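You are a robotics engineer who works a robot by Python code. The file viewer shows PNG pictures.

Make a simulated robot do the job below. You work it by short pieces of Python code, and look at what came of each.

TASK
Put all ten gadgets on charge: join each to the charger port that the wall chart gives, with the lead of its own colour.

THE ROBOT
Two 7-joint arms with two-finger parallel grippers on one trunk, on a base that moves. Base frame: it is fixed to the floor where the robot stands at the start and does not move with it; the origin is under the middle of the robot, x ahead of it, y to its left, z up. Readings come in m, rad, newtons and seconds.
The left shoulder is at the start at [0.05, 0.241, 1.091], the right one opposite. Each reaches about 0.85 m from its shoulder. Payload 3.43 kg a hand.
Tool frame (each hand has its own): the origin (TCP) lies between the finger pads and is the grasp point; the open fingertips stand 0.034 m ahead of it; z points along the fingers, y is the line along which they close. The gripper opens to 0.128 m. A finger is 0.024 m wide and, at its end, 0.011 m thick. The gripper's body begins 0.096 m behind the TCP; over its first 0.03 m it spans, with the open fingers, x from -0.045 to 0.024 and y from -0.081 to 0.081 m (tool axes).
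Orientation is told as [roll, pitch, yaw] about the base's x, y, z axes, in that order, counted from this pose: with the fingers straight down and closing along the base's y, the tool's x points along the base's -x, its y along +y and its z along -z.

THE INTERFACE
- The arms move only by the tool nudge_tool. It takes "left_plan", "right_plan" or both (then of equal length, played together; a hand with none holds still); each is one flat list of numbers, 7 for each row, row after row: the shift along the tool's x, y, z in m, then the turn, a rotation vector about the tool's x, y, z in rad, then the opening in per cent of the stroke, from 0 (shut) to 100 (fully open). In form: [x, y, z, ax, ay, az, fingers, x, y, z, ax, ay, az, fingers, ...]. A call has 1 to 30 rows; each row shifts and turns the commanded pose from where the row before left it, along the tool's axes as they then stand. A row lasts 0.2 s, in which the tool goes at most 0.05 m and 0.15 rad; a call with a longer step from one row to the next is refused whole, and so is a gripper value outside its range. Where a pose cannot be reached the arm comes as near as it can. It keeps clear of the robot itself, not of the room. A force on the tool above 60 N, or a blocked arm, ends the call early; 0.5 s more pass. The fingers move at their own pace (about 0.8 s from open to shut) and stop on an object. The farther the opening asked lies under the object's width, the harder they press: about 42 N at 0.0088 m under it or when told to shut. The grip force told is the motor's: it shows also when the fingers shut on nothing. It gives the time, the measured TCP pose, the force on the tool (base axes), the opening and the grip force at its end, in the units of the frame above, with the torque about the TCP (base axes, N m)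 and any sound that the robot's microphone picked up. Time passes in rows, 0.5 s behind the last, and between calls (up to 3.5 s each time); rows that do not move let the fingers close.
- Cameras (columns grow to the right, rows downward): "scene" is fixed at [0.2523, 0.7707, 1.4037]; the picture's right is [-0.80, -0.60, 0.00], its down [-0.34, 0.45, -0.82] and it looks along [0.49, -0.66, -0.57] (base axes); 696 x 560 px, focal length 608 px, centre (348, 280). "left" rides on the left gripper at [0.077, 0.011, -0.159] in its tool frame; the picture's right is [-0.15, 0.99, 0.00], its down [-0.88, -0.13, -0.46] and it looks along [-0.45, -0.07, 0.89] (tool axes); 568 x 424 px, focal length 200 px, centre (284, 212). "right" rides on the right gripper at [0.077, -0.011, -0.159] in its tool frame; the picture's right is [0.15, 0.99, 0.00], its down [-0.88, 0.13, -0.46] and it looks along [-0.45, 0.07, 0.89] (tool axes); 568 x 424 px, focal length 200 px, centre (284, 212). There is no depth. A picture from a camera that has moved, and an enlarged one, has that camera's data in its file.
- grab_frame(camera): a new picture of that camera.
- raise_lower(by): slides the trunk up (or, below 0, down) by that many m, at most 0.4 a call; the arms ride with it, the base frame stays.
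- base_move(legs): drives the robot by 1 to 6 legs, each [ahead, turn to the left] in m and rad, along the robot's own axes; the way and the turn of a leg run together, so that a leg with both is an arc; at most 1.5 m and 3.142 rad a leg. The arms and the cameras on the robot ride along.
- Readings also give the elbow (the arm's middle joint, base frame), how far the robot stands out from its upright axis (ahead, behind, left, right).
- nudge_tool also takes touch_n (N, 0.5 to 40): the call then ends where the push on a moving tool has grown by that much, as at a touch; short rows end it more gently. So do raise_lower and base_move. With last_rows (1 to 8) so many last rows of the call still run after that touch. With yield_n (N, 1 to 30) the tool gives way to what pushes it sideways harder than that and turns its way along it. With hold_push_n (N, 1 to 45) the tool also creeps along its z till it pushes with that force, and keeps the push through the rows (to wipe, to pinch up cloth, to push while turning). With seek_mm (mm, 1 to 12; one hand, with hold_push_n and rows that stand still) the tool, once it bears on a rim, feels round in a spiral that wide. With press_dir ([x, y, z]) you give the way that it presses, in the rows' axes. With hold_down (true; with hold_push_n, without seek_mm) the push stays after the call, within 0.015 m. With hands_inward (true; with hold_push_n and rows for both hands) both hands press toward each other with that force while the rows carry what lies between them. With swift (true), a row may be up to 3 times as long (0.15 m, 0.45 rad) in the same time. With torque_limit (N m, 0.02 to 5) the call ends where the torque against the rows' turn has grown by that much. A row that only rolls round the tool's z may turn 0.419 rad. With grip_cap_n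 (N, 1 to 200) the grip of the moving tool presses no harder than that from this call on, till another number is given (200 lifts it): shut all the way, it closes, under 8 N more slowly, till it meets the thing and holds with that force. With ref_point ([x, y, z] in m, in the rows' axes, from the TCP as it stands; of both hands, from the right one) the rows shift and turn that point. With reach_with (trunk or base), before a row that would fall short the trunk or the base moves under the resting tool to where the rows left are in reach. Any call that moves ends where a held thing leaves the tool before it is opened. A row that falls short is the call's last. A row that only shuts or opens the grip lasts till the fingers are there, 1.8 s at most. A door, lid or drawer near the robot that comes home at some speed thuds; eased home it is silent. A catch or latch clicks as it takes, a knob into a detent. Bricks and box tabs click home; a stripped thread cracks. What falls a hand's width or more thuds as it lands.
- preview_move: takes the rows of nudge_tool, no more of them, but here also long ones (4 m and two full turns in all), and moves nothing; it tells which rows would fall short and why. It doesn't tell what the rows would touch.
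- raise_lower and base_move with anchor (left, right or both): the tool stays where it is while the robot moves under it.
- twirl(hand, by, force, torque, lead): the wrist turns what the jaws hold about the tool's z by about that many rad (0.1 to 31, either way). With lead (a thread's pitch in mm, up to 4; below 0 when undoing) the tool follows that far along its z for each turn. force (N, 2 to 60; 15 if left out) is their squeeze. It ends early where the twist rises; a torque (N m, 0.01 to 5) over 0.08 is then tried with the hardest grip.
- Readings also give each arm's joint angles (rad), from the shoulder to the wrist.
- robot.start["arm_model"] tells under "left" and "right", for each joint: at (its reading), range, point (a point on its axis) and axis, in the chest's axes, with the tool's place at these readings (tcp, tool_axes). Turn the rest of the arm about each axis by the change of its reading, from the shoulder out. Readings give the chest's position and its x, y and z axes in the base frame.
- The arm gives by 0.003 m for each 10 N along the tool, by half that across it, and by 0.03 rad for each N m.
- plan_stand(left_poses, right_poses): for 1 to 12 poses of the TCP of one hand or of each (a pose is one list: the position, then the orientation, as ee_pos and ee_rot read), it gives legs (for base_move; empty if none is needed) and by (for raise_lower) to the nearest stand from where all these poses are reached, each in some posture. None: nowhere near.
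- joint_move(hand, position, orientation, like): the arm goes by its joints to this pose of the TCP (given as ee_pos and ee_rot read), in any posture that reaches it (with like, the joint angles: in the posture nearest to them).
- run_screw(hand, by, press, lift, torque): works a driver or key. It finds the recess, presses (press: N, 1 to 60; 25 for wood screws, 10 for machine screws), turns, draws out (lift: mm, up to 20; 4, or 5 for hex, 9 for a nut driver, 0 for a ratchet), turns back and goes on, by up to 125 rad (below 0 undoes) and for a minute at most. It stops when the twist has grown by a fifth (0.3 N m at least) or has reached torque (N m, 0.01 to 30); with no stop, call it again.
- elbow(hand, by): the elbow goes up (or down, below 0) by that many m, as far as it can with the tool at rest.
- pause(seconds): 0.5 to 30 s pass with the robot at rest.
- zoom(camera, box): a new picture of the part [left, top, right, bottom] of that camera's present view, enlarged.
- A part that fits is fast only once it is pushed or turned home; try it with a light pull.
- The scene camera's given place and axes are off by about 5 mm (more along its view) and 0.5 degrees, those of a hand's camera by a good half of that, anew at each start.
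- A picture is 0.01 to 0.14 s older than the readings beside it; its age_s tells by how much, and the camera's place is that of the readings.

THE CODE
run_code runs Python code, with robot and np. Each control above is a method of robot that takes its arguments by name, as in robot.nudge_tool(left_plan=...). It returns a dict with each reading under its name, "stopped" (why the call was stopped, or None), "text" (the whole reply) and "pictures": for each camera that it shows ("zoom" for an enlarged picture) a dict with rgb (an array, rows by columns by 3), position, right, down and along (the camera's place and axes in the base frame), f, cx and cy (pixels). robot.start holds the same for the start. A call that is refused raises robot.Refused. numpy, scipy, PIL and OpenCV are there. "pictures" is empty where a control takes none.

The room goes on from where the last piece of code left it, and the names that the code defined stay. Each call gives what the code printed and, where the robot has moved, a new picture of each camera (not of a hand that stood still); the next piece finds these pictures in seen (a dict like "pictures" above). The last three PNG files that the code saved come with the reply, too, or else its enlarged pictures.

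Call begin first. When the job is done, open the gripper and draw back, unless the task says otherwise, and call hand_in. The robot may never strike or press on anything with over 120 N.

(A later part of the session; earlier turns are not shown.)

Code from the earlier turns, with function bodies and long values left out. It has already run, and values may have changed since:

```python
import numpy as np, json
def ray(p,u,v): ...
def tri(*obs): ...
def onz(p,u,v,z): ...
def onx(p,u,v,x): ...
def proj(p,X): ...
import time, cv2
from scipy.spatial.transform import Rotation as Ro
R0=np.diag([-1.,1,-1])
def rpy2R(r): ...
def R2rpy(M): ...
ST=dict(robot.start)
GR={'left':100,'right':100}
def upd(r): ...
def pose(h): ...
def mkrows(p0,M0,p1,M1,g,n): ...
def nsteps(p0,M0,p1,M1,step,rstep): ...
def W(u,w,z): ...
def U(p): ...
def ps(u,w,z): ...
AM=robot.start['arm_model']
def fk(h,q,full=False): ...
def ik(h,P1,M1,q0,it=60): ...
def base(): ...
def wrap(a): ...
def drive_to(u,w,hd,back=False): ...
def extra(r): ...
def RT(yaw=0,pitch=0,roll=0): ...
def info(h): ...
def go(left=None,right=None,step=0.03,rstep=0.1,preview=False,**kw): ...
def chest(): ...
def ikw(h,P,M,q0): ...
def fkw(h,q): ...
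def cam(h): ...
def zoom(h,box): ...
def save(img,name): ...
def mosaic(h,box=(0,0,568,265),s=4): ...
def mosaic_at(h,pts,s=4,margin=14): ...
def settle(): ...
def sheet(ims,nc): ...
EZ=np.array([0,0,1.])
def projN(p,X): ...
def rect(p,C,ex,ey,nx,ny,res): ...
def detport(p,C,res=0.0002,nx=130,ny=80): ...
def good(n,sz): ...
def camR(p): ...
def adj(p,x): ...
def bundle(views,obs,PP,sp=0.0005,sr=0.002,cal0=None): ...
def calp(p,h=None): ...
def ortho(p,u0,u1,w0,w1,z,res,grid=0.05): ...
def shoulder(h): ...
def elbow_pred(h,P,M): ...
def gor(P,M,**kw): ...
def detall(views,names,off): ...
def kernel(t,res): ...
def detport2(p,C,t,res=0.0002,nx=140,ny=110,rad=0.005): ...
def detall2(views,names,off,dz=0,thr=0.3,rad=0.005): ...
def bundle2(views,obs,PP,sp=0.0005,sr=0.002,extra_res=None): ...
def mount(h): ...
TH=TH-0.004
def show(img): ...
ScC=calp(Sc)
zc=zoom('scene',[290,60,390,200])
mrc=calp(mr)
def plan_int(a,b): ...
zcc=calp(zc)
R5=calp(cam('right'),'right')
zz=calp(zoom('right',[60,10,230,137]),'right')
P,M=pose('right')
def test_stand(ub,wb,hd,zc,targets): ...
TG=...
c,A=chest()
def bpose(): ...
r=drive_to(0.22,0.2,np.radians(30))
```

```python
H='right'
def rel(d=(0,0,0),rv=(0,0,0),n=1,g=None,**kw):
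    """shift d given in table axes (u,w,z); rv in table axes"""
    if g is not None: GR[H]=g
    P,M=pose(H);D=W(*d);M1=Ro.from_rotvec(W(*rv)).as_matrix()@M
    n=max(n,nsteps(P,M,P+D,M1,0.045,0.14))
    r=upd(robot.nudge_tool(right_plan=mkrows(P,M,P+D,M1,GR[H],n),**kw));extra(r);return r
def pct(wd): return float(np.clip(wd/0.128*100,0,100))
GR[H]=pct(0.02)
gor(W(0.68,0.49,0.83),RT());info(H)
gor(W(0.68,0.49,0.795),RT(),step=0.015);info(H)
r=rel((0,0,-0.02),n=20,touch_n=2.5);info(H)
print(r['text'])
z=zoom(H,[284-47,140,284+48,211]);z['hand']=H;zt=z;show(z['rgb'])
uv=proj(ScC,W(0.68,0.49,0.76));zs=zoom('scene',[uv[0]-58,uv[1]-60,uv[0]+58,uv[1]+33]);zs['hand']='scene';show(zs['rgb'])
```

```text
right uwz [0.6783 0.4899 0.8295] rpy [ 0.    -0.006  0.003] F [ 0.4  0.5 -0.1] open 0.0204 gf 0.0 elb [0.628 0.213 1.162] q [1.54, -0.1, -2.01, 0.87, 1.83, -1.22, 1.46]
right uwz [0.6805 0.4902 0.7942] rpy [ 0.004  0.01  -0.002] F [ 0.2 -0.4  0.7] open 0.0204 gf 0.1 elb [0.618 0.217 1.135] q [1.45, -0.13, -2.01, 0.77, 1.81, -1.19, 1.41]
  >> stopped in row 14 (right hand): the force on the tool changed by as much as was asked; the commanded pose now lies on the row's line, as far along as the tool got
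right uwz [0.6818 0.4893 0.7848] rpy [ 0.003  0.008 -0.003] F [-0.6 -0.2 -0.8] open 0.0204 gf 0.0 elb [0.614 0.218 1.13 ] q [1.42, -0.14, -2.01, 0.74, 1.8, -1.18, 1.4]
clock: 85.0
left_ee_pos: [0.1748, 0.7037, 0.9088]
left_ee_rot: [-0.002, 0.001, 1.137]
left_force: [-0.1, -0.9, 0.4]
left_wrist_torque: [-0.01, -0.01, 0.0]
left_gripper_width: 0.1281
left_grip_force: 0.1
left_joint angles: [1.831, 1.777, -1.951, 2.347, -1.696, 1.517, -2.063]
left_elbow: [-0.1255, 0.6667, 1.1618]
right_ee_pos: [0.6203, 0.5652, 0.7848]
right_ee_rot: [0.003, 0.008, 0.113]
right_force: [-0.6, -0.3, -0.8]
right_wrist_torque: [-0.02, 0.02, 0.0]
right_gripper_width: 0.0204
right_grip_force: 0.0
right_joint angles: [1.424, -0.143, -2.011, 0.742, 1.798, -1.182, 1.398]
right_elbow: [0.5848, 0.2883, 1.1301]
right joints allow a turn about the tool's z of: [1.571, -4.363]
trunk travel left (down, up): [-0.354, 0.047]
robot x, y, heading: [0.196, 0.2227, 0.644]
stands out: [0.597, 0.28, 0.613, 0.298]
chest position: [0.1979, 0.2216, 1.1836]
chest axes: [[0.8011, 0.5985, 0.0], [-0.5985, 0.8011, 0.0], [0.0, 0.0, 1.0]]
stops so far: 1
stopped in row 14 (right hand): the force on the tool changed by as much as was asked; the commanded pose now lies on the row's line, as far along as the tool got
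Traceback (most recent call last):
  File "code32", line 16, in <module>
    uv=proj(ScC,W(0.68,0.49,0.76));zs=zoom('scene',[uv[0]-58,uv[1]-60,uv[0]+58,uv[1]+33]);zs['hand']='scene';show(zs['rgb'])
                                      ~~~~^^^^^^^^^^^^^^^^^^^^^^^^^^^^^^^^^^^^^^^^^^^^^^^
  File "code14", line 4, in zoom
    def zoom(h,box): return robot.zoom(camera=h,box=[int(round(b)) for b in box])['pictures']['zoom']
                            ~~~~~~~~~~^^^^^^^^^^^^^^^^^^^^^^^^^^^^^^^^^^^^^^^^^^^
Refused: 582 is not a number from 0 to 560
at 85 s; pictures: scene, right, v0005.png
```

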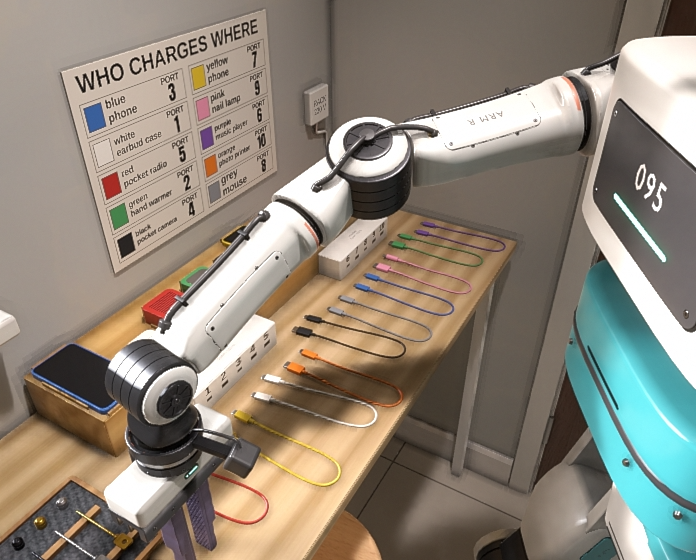

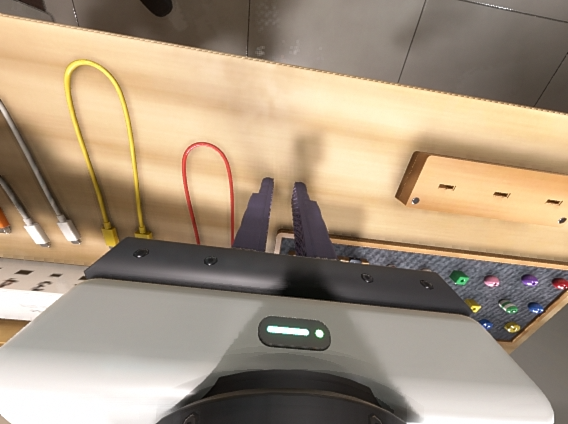

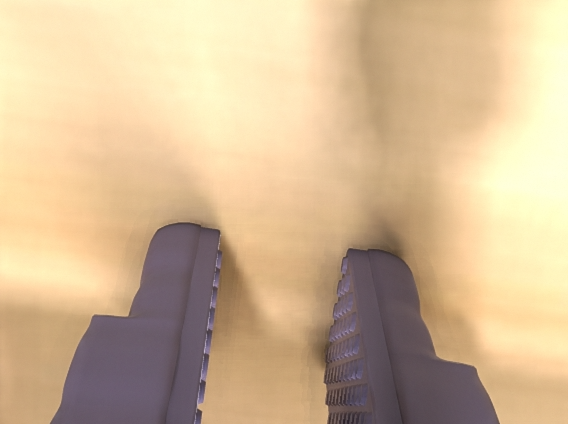

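```python
ZT=0.7505
def zoomat(h,X,s=6):
    p=calp(cam(h),h) if h!='scene' else ScC
    Wd,Ht=(696,560) if h=='scene' else (568,424)
    uv=proj(p,X);bw,bh=int(np.ceil(Wd/s)),int(np.ceil(Ht/s))
    x0=int(np.clip(round(uv[0]-bw/2),0,Wd-bw));y0=int(np.clip(round(uv[1]-bh/2),0,Ht-bh))
    return calp(zoom(h,[x0,y0,x0+bw,y0+bh]),h)
def gridview(p,C,yaw,sx,sy,res,step=0.01):
    ef=W(np.cos(yaw),np.sin(yaw),0);el=W(-np.sin(yaw),np.cos(yaw),0)
    nx,ny=int(sx/res),int(sy/res);im=rect(p,C,-el,-ef,nx,ny,res).copy()
    for k in range(-30,31):
        x=int(round((nx-1)/2-k*step/res));y=int(round((ny-1)/2-k*step/res))
        if 0<=x<nx: cv2.line(im,(x,0),(x,6),(255,0,0),1);cv2.line(im,(x,ny-7),(x,ny),(255,0,0),1);cv2.putText(im,'%d'%round(k*step*1e3),(x-8,17),0,0.35,(255,0,0),1)
        if 0<=y<ny: cv2.line(im,(0,y),(6,y),(255,0,0),1);cv2.line(im,(nx-7,y),(nx,y),(255,0,0),1);cv2.putText(im,'%d'%round(k*step*1e3),(8,y+4),0,0.35,(255,0,0),1)
    cv2.drawMarker(im,(nx//2,ny//2),(0,255,255),cv2.MARKER_CROSS,10)
    return im
rel((0,0,0.05));GR[H]=pct(0.10)
gor(W(0.755,0.325,0.835),RT());settle();info(H)
p=zoomat(H,W(0.762,0.32,0.754),5)
show(np.hstack([gridview(p,W(0.762,0.32,0.7585),0,0.08,0.07,0.000125),gridview(zoomat('scene',W(0.762,0.32,0.754)),W(0.762,0.32,0.7585),0,0.08,0.07,0.000125)]))
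show(p['rgb'])
```

```text
right uwz [0.7563 0.3238 0.8327] rpy [-0.001  0.     0.006] F [-0.3  0.4  0.5] open 0.1 gf 0.1 elb [0.696 0.056 1.191] q [1.63, 0.44, -2.05, 1.38, 1.72, -1.14, 1.41]
at 88 s; pictures: scene, right, v0006.png, v0007.png
```

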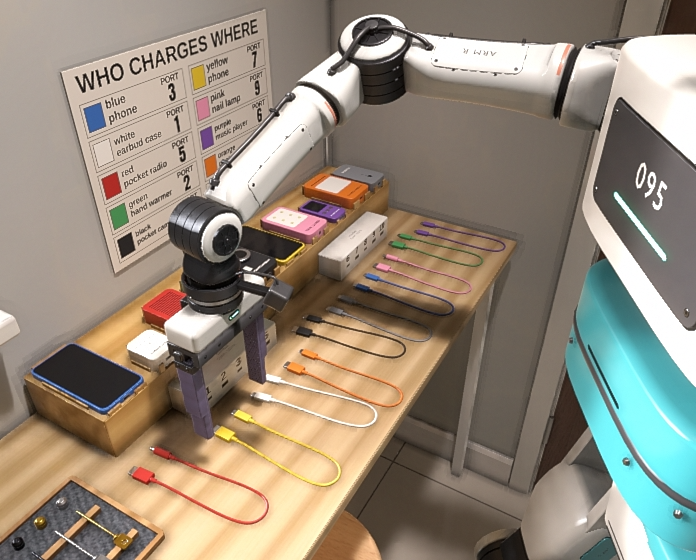

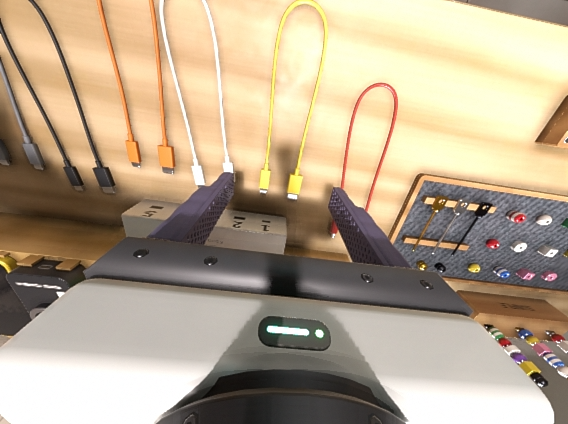

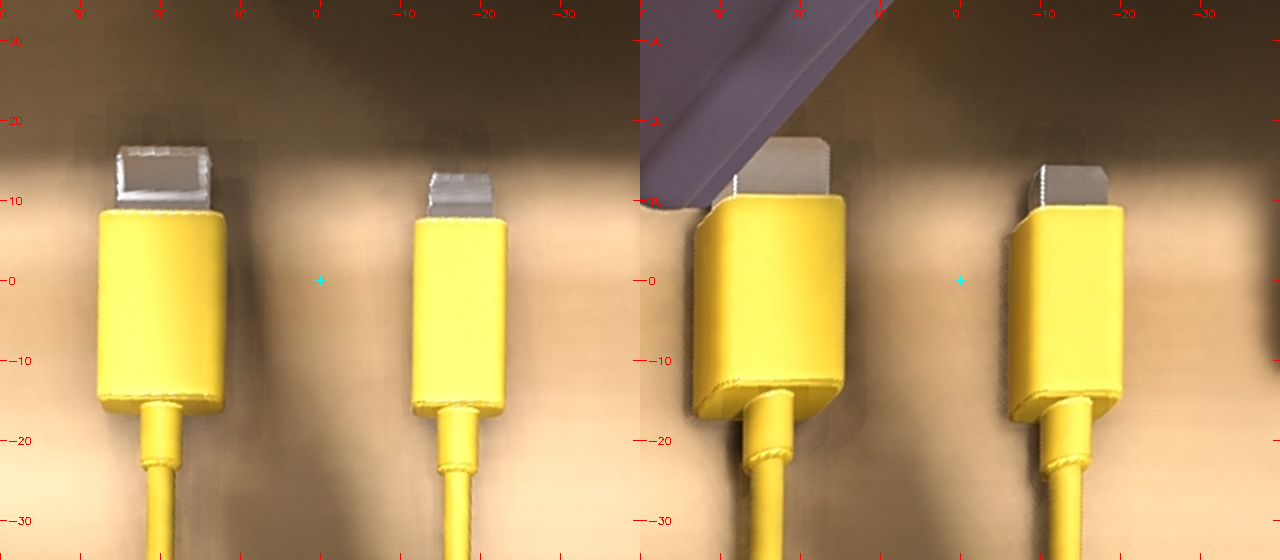

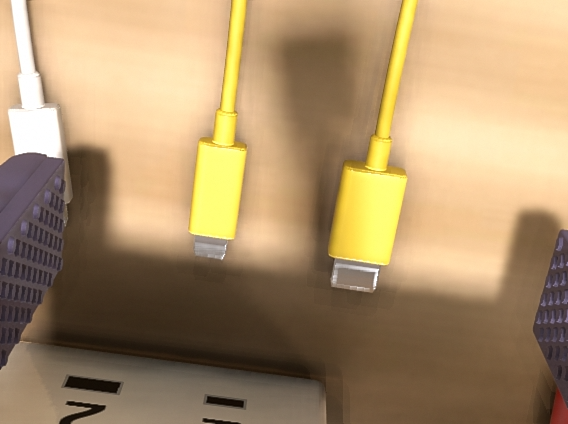

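```python
def grip(g,**kw):
    GR[H]=g;r=upd(robot.nudge_tool(right_plan=[0,0,0,0,0,0,float(g)],**kw));extra(r);return r
def tool_view(s=6,ahead=0.012):
    P,M=pose(H);return zoomat(H,P+M@np.array([-ahead,0,0.03]),s)
GR[H]=pct(0.027)
gor(W(0.7557,0.3397,0.805),RT(),step=0.015);settle();info(H)
gor(W(0.7557,0.3397,0.790),RT(),step=0.008)
r=rel((0,0,-0.008),n=8,touch_n=2.5);info(H)
rel((0,0,0.0007))
a=tool_view();
grip(0);settle();info(H)
b=tool_view();show(np.hstack([a['rgb'],b['rgb']]))
P,M=pose(H);show(zoomat('scene',P-0.03*EZ)['rgb'])
```

```text
right uwz [0.755  0.3425 0.8047] rpy [-0.     0.004 -0.003] F [-0.6 -0.6 -0.3] open 0.0273 gf 0.2 elb [0.691 0.08  1.171] q [1.56, 0.37, -2.04, 1.28, 1.71, -1.12, 1.4]
right uwz [0.757  0.3394 0.7837] rpy [ 0.003 -0.007 -0.003] F [-0.  -0.3  2.7] open 0.0273 gf 0.1 elb [0.687 0.081 1.162] q [1.54, 0.36, -2.08, 1.26, 1.71, -1.06, 1.4]
right uwz [0.7569 0.3394 0.7837] rpy [ 0.003 -0.007 -0.001] F [1.2 0.7 0.8] open 0.0148 gf 41.9 elb [0.687 0.081 1.162] q [1.54, 0.36, -2.08, 1.26, 1.71, -1.06, 1.4]
at 94 s; pictures: scene, right, v0008.png, v0009.png
```

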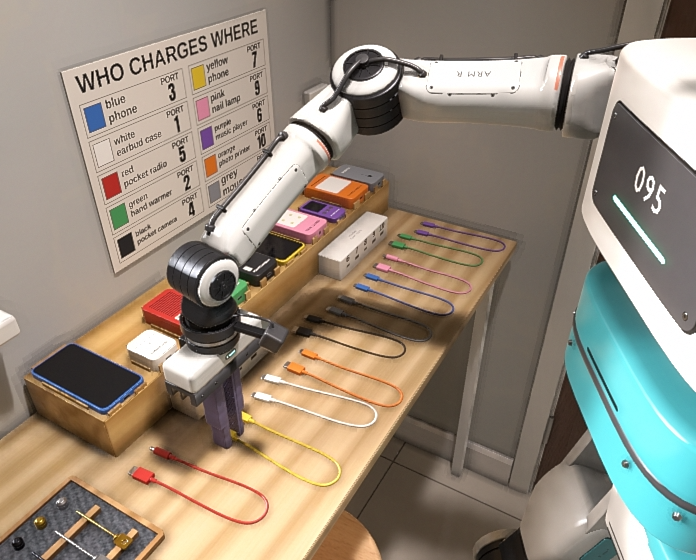

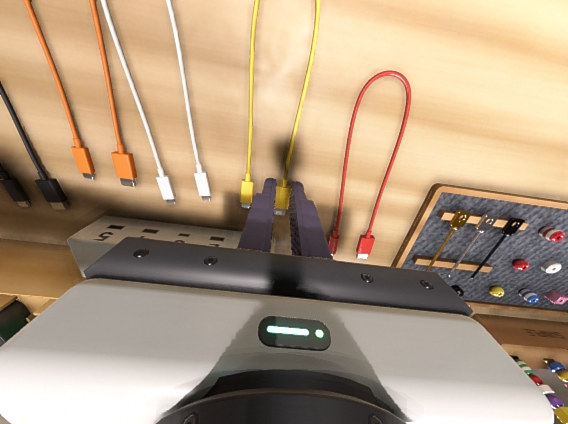

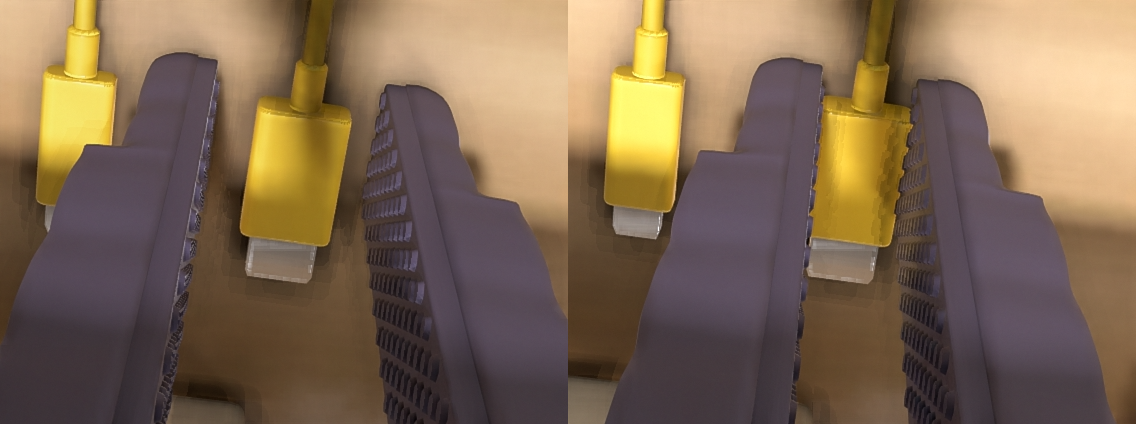

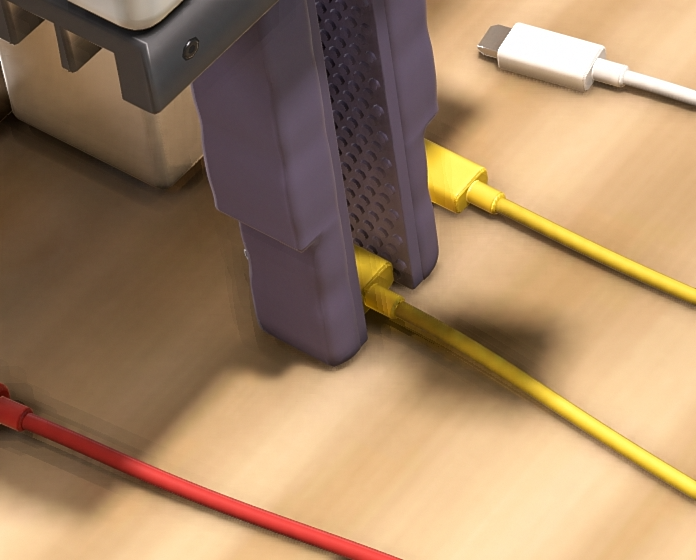

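```python
def sview(box=(90,250,470,556)):
    z=zoom('scene',box);return z['rgb']
gor(W(0.735,0.335,0.86),RT(),step=0.015);a=sview()
gor(W(0.72,0.32,0.96),RT(),step=0.02);b=sview()
show(np.hstack([a,b]));info(H)
```

```text
right uwz [0.7186 0.3206 0.9596] rpy [-0.001 -0.002 -0.   ] F [-0.5 -0.  -0.7] open 0.0148 gf 41.8 elb [0.69  0.029 1.264] q [1.87, 0.52, -1.96, 1.61, 1.82, -1.33, 1.54]
at 98 s; pictures: scene, right, v0010.png
```

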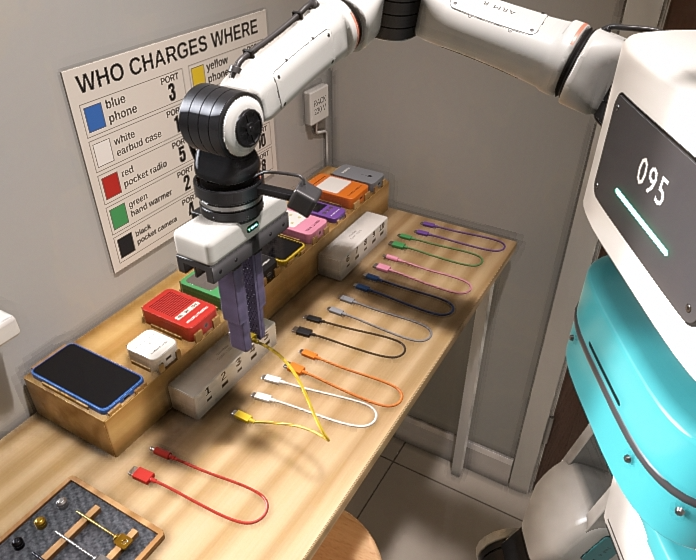

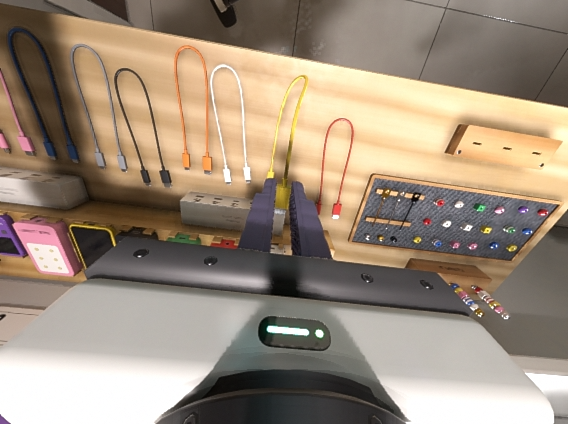

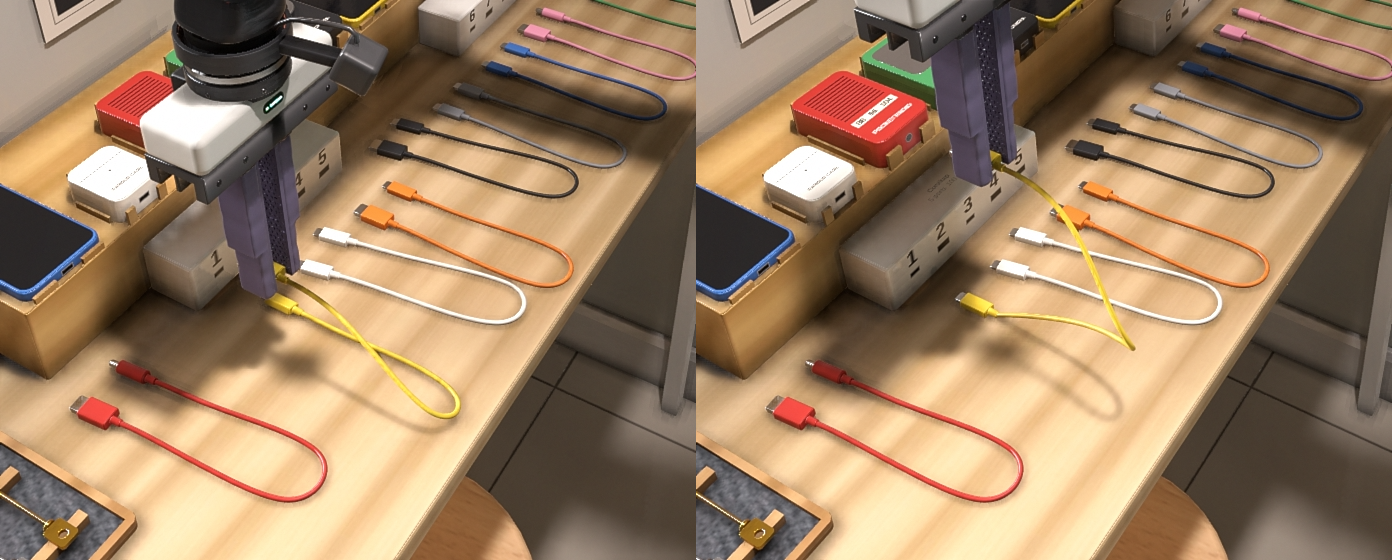

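```python
bx=(90,150,560,528)
gor(W(0.72,0.32,1.02),RT(),step=0.015);a=sview(bx)
gor(W(0.72,0.32,1.08),RT(),step=0.015);settle();b=sview(bx)
show(np.hstack([a,b]));info(H)
```

```text
right uwz [0.7201 0.3215 1.0793] rpy [-0.001 -0.001 -0.   ] F [-0.2 -0.2 -0.3] open 0.0148 gf 41.8 elb [0.67  0.022 1.313] q [2.05, 0.5, -1.87, 1.52, 1.99, -1.55, 1.47]
at 101 s; pictures: scene, right, v0011.png
```

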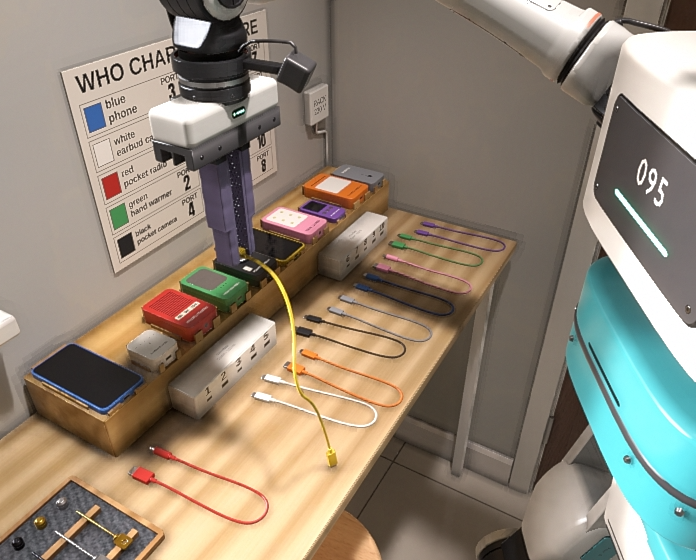

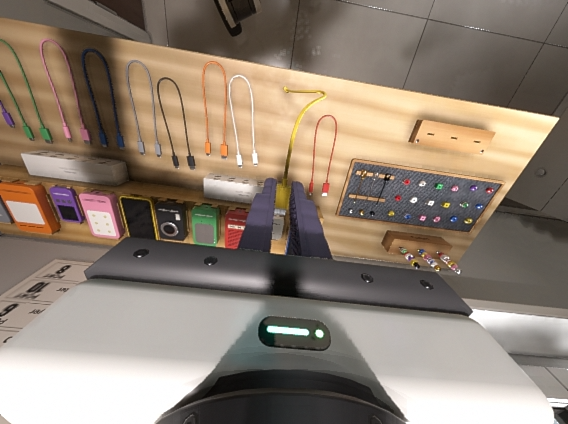

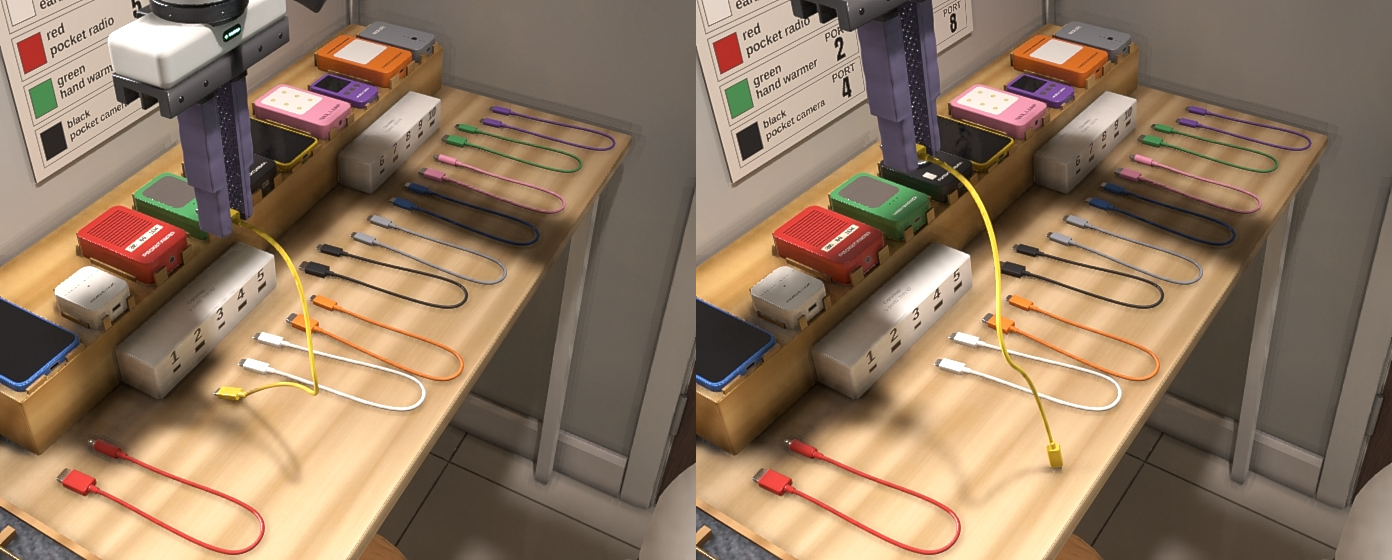

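```python
def topview(u0=0.55,u1=0.88,w0=-0.38,w1=0.52,z=0.753,res=0.0006,s=2):
    m=calp(mosaic(H,(0,0,568,212 if s==2 else 265),s),H);return ortho(m,u0,u1,w0,w1,z,res),m
im,m=topview(0.55,0.86,0.2,0.75);show(im)
pr=calp(cam(H),H);print(U(tri((pr,286,90),(ScC,332,466))[0]),tri((pr,286,90),(ScC,332,466))[1])
```

```text
[0.6107 0.3101 0.7509] [0.0003, 0.0003]
at 105 s; pictures: v0012.png
```

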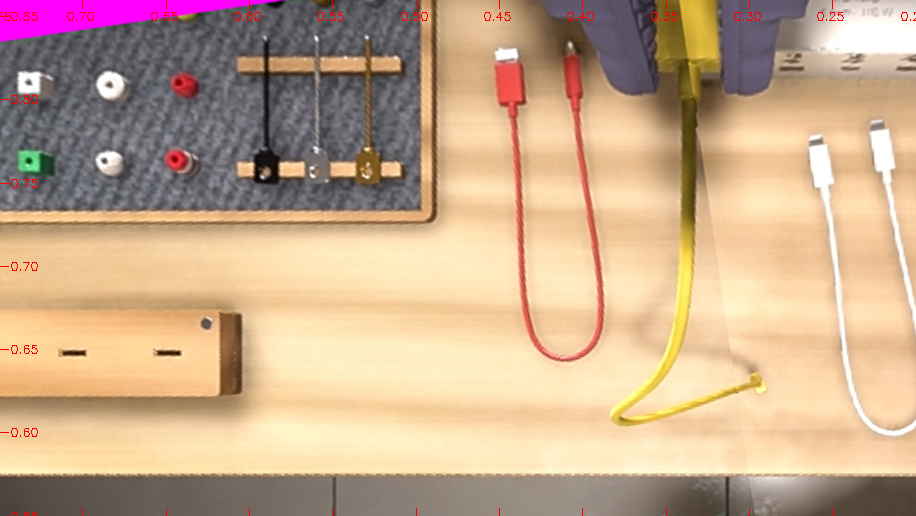

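```python
pl=calp(cam('left'),'left')
for px in((567,0),(400,0),(567,100),(480,203),(567,250)): print(px,U(onz(pl,*px,0)))
show(pl['rgb'])
gor(W(0.74,0.34,1.14),RT(0,-0.3),step=0.015);info(H)
```

```text
(567, 0) [-0.8719  1.0358  0.    ]
(400, 0) [-0.3765  0.6203  0.    ]
(567, 100) [-0.8229  1.436   0.    ]
(480, 203) [-0.356   1.7318  0.    ]
(567, 250) [-0.6967  2.4664  0.    ]
right uwz [0.7403 0.3402 1.1408] rpy [-0.    -0.301  0.001] F [-0.2 -0.9  0.7] open 0.0148 gf 41.5 elb [0.649 0.041 1.35 ] q [2.19, 0.42, -1.86, 1.53, 1.83, -1.58, 1.56]
at 110 s; pictures: scene, right, v0013.png
```

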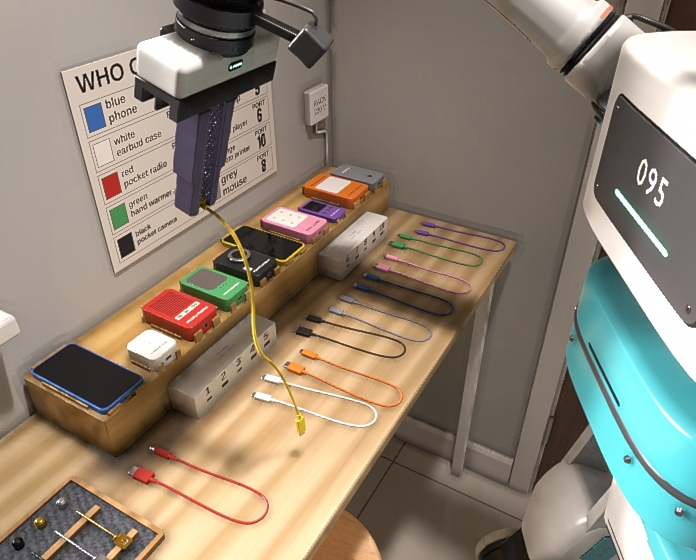

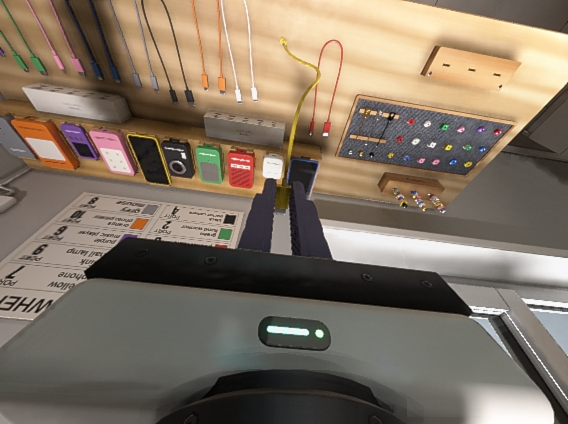

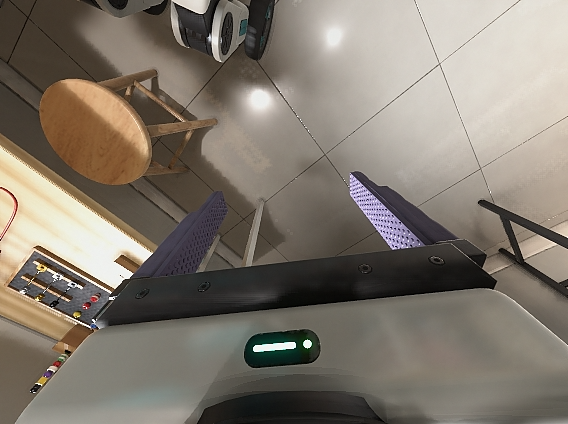

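```python
def turn_to(deg,anchor=None):
    kw={'anchor':anchor} if anchor else {}
    r=upd(robot.base_move(legs=[[0,float(np.radians(deg-bpose()[2]))]],**kw));extra(r);print('base',bpose())
turn_to(42)
psi=np.radians(60)
def LF(F,psi,f,l,z): return W(F[0]+f*np.cos(psi)-l*np.sin(psi),F[1]+f*np.sin(psi)+l*np.cos(psi),z)
F=(0.655,0.56)
gor(LF(F,psi,0.06,-0.03,1.14),RT(psi,-0.5),step=0.012,rstep=0.06);upd(robot.pause(seconds=2));info(H)
```

```text
base [ 0.2255  0.1961 41.916 ]
right uwz [0.7109 0.5971 1.1405] rpy [-0.001 -0.501  1.051] F [-0.5  0.6 -0.2] open 0.0148 gf 42.1 elb [0.665 0.202 1.31 ] q [1.99, 0.23, -1.73, 1.18, 1.67, -1.27, 0.65]
at 120 s; pictures: scene, right, left
```

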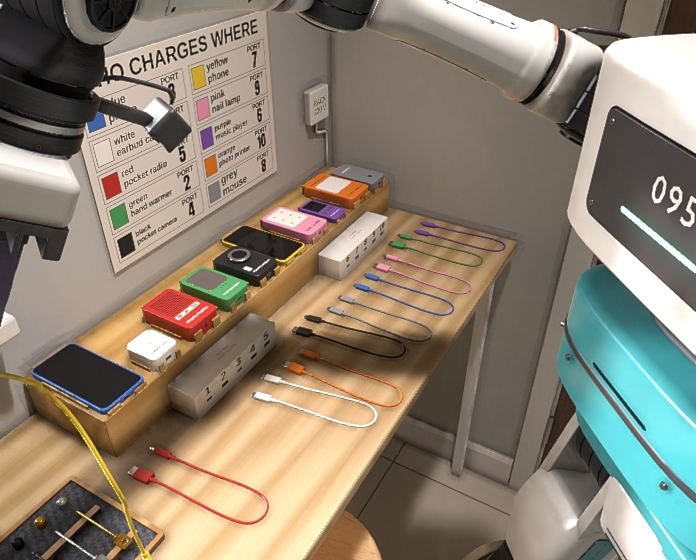

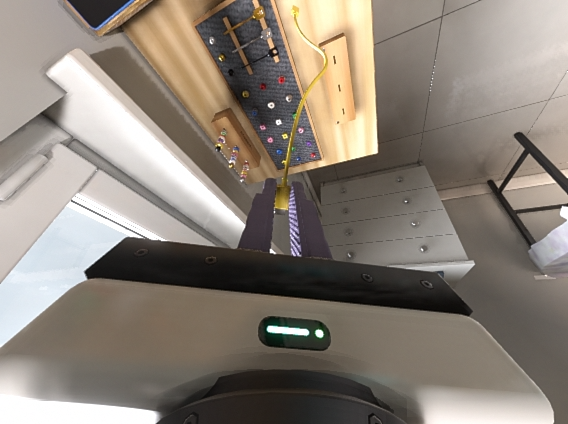

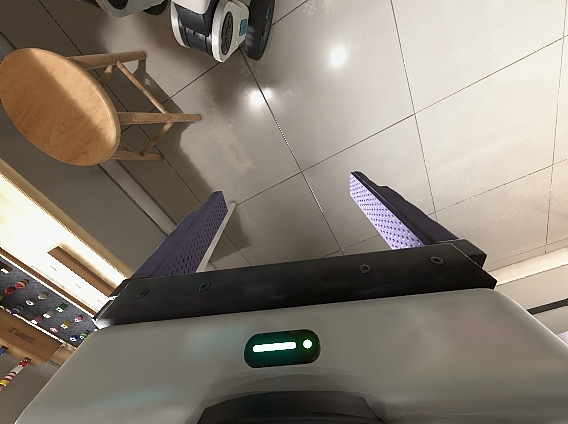

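```python
pr=calp(cam(H),H);print('B',U(onz(pr,296,8,0.79)))
def path(wps,step=0.015,rstep=0.06,**kw):
    p,M=pose(H);rows=[]
    for P1,M1 in wps:
        d,e,worst=elbow_pred(H,P1,M1)
        assert e>-0.297 and d<0.607,('guard',d,e)
        n=nsteps(p,M,P1,M1,step,rstep);rows+=mkrows(p,M,P1,M1,GR[H],n);p,M=P1,M1
    for i in range(0,len(rows),210):
        r=upd(robot.nudge_tool(right_plan=rows[i:i+210],**kw));extra(r)
        if r['stopped'] or 'out of reach' in r['text']: print('HALT',r['stopped']);break
    return r
path([(LF(F,psi,0.06,-0.03,1.095),RT(psi,-0.5)),(LF(F,psi,0.0,-0.03,1.06),RT(psi,-0.3)),(LF(F,psi,-0.05,-0.02,1.0),RT(psi,-0.1))]);info(H)
a=cam(H)['rgb']
path([(LF(F,psi,-0.05,-0.015,0.94),RT(psi,0)),(LF(F,psi,-0.03,-0.005,0.87),RT(psi,0))]);info(H)
show(np.hstack([a,cam(H)['rgb']]))
```

```text
B [0.6923 0.5385 0.79  ]
right uwz [0.6475 0.5054 0.9984] rpy [ 0.    -0.095  1.045] F [ 0.1 -0.7 -0.4] open 0.0148 gf 41.6 elb [0.686 0.192 1.267] q [1.86, 0.3, -1.84, 1.43, 1.81, -1.37, 0.77]
right uwz [0.6434 0.5337 0.87  ] rpy [-0.002 -0.007  1.049] F [-0.5 -0.  -0.2] open 0.0148 gf 42.2 elb [0.663 0.246 1.191] q [1.59, 0.12, -1.9, 1.13, 1.72, -1.28, 0.67]
at 127 s; pictures: scene, right, v0014.png
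```

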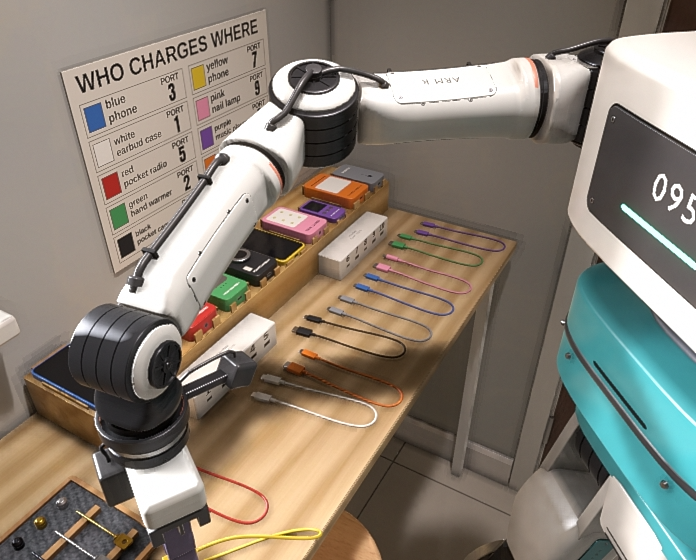

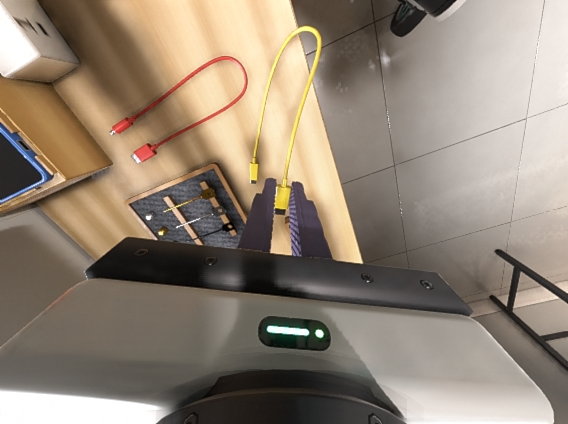

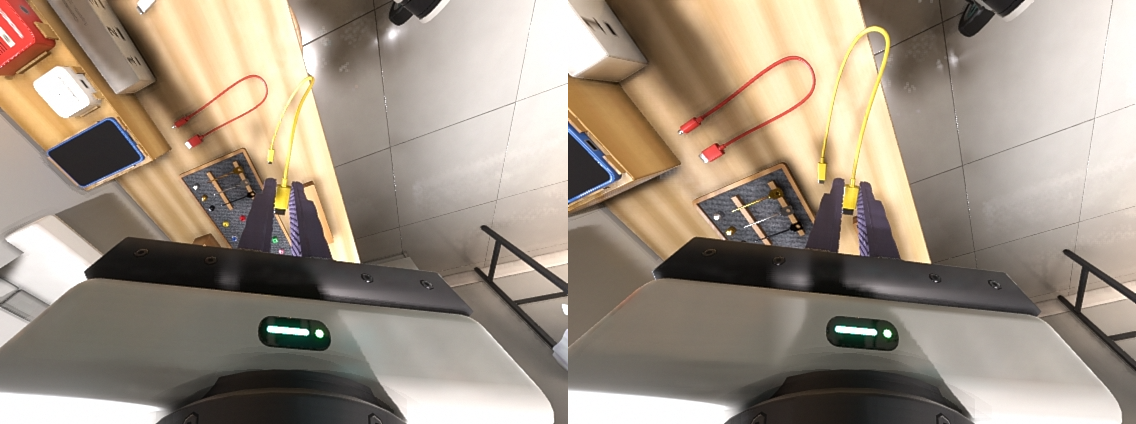

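```python
pr=calp(cam(H),H);print('B',U(onz(pr,254,171,0.754)))
path([(LF(F,psi,-0.018,0,0.80),RT(psi,0)),(LF(F,psi,-0.018,0,0.789),RT(psi,0))],step=0.012)
rel((0,0,-0.006),n=6,touch_n=2.5);info(H)
grip(pct(0.03));rel((0,0,0.06),n=4);GR[H]=pct(0.08)
path([(W(0.70,0.42,0.88),RT(0.3))],step=0.03,rstep=0.12)
```

```text
B [0.6834 0.5199 0.754 ]
right uwz [0.6457 0.544  0.7828] rpy [ 0.003 -0.002  1.049] F [0.3 0.5 2. ] open 0.0148 gf 42.2 elb [0.643 0.26  1.126] q [1.42, 0.04, -1.92, 0.92, 1.66, -1.2, 0.58]
at 134 s; pictures: scene, right
```

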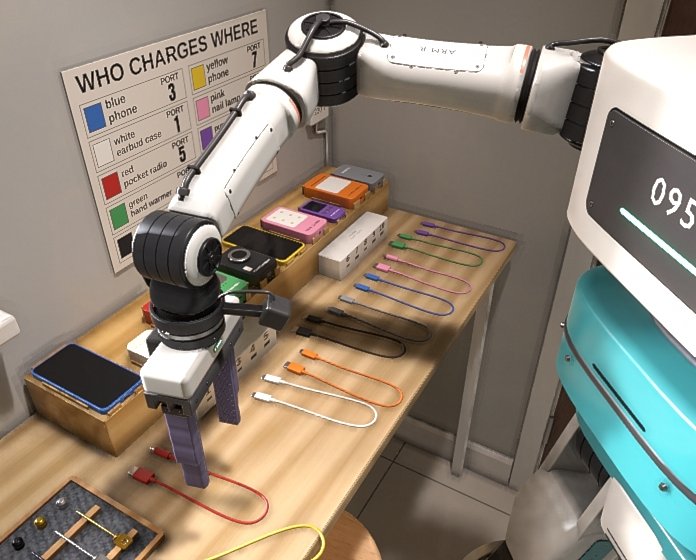

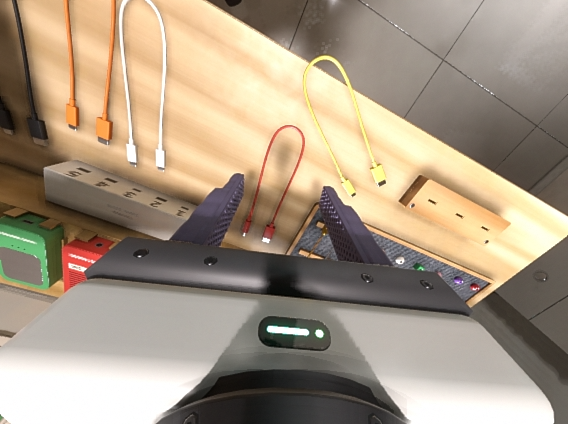

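```python
PL={'A':dict(w=0.016,l=0.0233,h=0.008,tw=0.012,tl=0.009,th=0.0045),'C':dict(w=0.0115,l=0.023,h=0.0065,tw=0.0083,tl=0.0062,th=0.0026),'B':dict(w=0.0095,l=0.023,h=0.0095,tw=0.0055,tl=0.008,th=0.0055)}
def axes(yaw): return W(np.cos(yaw),np.sin(yaw),0),W(-np.sin(yaw),np.cos(yaw),0)
def findplug(p,u,w,yaw,t,rad=0.008,dy=0.3,z0=None):
    d=PL[t];res=0.00025;z=(ZT if z0 is None else z0)+d['h']*0.75;C=W(u,w,z);best=(-1,)
    n=int((0.036+2*rad)/res)|1;hw=d['w']/2/res;hl=d['l']/2/res
    for y in yaw+np.arange(-dy,dy+1e-6,0.015):
        ef,el=axes(y);im=rect(p,C,-el,-ef,n,n,res)
        lab=cv2.GaussianBlur(cv2.cvtColor(im,cv2.COLOR_RGB2LAB).astype(np.float32)*np.array([0.6,1.5,1.5],np.float32),(0,0),1.2)
        gx=cv2.Sobel(lab,-1,1,0)/8;gy=cv2.Sobel(lab,-1,0,1)/8
        ex=np.sqrt(np.linalg.norm(cv2.blur(gx,(1,int(1.7*hl))),axis=2));ey=np.sqrt(np.linalg.norm(cv2.blur(gy,(int(1.5*hw),1)),axis=2))
        ex=cv2.GaussianBlur(ex,(0,0),1);ey=cv2.GaussianBlur(ey,(0,0),1)
        a=int(round(hw));b=int(round(hl))
        rear=cv2.dilate(ey,np.ones((13,1),np.uint8))
        sc=np.roll(ex,a,1)+np.roll(ex,-a,1)+0.7*np.roll(ey,b,0)+0.5*np.roll(rear,-b-4,0)
        k=int(rad/res);c=n//2;sub=sc[c-k:c+k+1,c-k:c+k+1];j,i=np.unravel_index(sub.argmax(),sub.shape)
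        if sub[j,i]>best[0]: best=(sub[j,i],y,C-el*(i-k)*res-ef*(j-k)*res)
    _,y,X=best;r=0.000125;im=gridview(p,X,y,0.06,0.06,r);c=im.shape[0]//2
    cv2.rectangle(im,(int(c-d['w']/2/r),int(c-d['l']/2/r)),(int(c+d['w']/2/r),int(c+d['l']/2/r)),(0,255,0),1)
    Xu=U(X);cv2.putText(im,'%.4f %.4f yaw %.3f'%(Xu[0],Xu[1],y),(60,im.shape[0]-15),0,0.5,(255,255,255),1)
    return (Xu[0],Xu[1],y),im
def look(u,w,yaw,t,z=0.85,opening=0.06,**kw):
    GR[H]=pct(opening);ef,el=axes(yaw)
    path([(W(u,w,z)-0.004*ef,RT(yaw))],step=0.03,rstep=0.12);settle()
    p=zoomat(H,W(u,w,0.755),5);res,im=findplug(p,u,w,yaw,t,**kw);print('plug',np.round(res,4));return res,im
pg,im=look(0.759,0.256,0.1,'C');show(im);info(H)
```

```text
plug [0.7598 0.2587 0.175 ]
right uwz [0.7537 0.2574 0.853 ] rpy [-0.004 -0.003  0.102] F [ 0.4  0.3 -0.5] open 0.0595 gf 0.0 elb [ 0.724 -0.02   1.2  ] q [1.72, 1.02, -2.08, 1.84, 1.54, -1.18, 1.44]
at 136 s; pictures: scene, right, v0015.png
```

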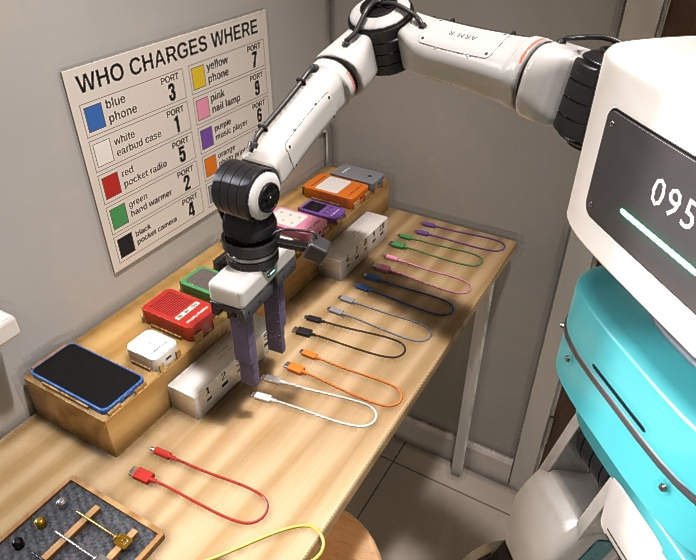

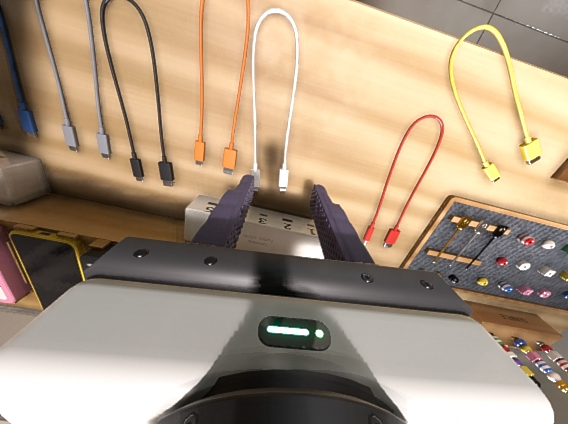

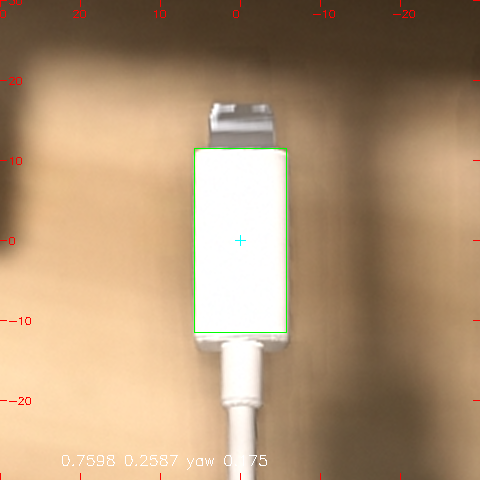

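```python
HELD={}
def tipdetect(p,C,t,ef,el,res=0.000125):
    """front top edge of the metal tip near C (already at its height); returns 3D point and picture"""
    d=PL[t];nx,ny=240,240;im=rect(p,C,-el,-ef,nx,ny,res).copy()
    return im
def pick(pg,t,sb,extra_open=0.011,z0=None):
    u,w,yaw=pg;d=PL[t];ef,el=axes(yaw);C=W(u,w,0)-ef*(sb+0.012-d['l']/2)
    GR[H]=pct(d['w']+extra_open)
    path([(C+EZ*0.81,RT(yaw))],step=0.015)
    path([(C+EZ*0.797,RT(yaw))],step=0.008);settle()
    P,M=pose(H);e=U(C+EZ*0.789-P);rel(e,n=3)
    r=rel((0,0,-0.008),n=8,touch_n=2.0)
    P,M=pose(H);print('touch z',round(P[2],4),r['stopped'] is not None)
    if P[2]>0.7862: print('HIGH TOUCH');return None
    rel((0,0,0.0006));grip(0);settle();info(H)
    p=tool_view();P,M=pose(H)
    zt=ZT+d['h']/2+d['th']/2
    T=P+M@np.array([-(0.012+sb+d['tl']),0,0]);T[2]=zt
    ef=-M[:,0].copy();ef[2]=0;ef/=np.linalg.norm(ef);el=np.cross(EZ,ef)
    HELD.clear();HELD.update(t=t,p=p,P=P,M=M,T0=T,ef=ef,el=el,sb=sb)
    return np.hstack([cv2.resize(p['rgb'],(643,480)),gridview(p,T,np.arctan2(U(ef)[1],U(ef)[0]),0.03,0.03,0.0000625,step=0.002)])
im=pick(pg,'C',0.004);show(im)
```

```text
>> stopped in row 8 (right hand): the force on the tool changed by as much as was asked; the commanded pose now lies on the row's line, as far along as the tool got
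touch z 0.7834 True
right uwz [0.7569 0.2567 0.784 ] rpy [-0.002 -0.01   0.171] F [-0.2  0.  -0.3] open 0.0106 gf 42.0 elb [ 0.729 -0.     1.174] q [1.56, 0.96, -2.09, 1.74, 1.45, -1.04, 1.38]
at 143 s; pictures: scene, right, v0016.png
```

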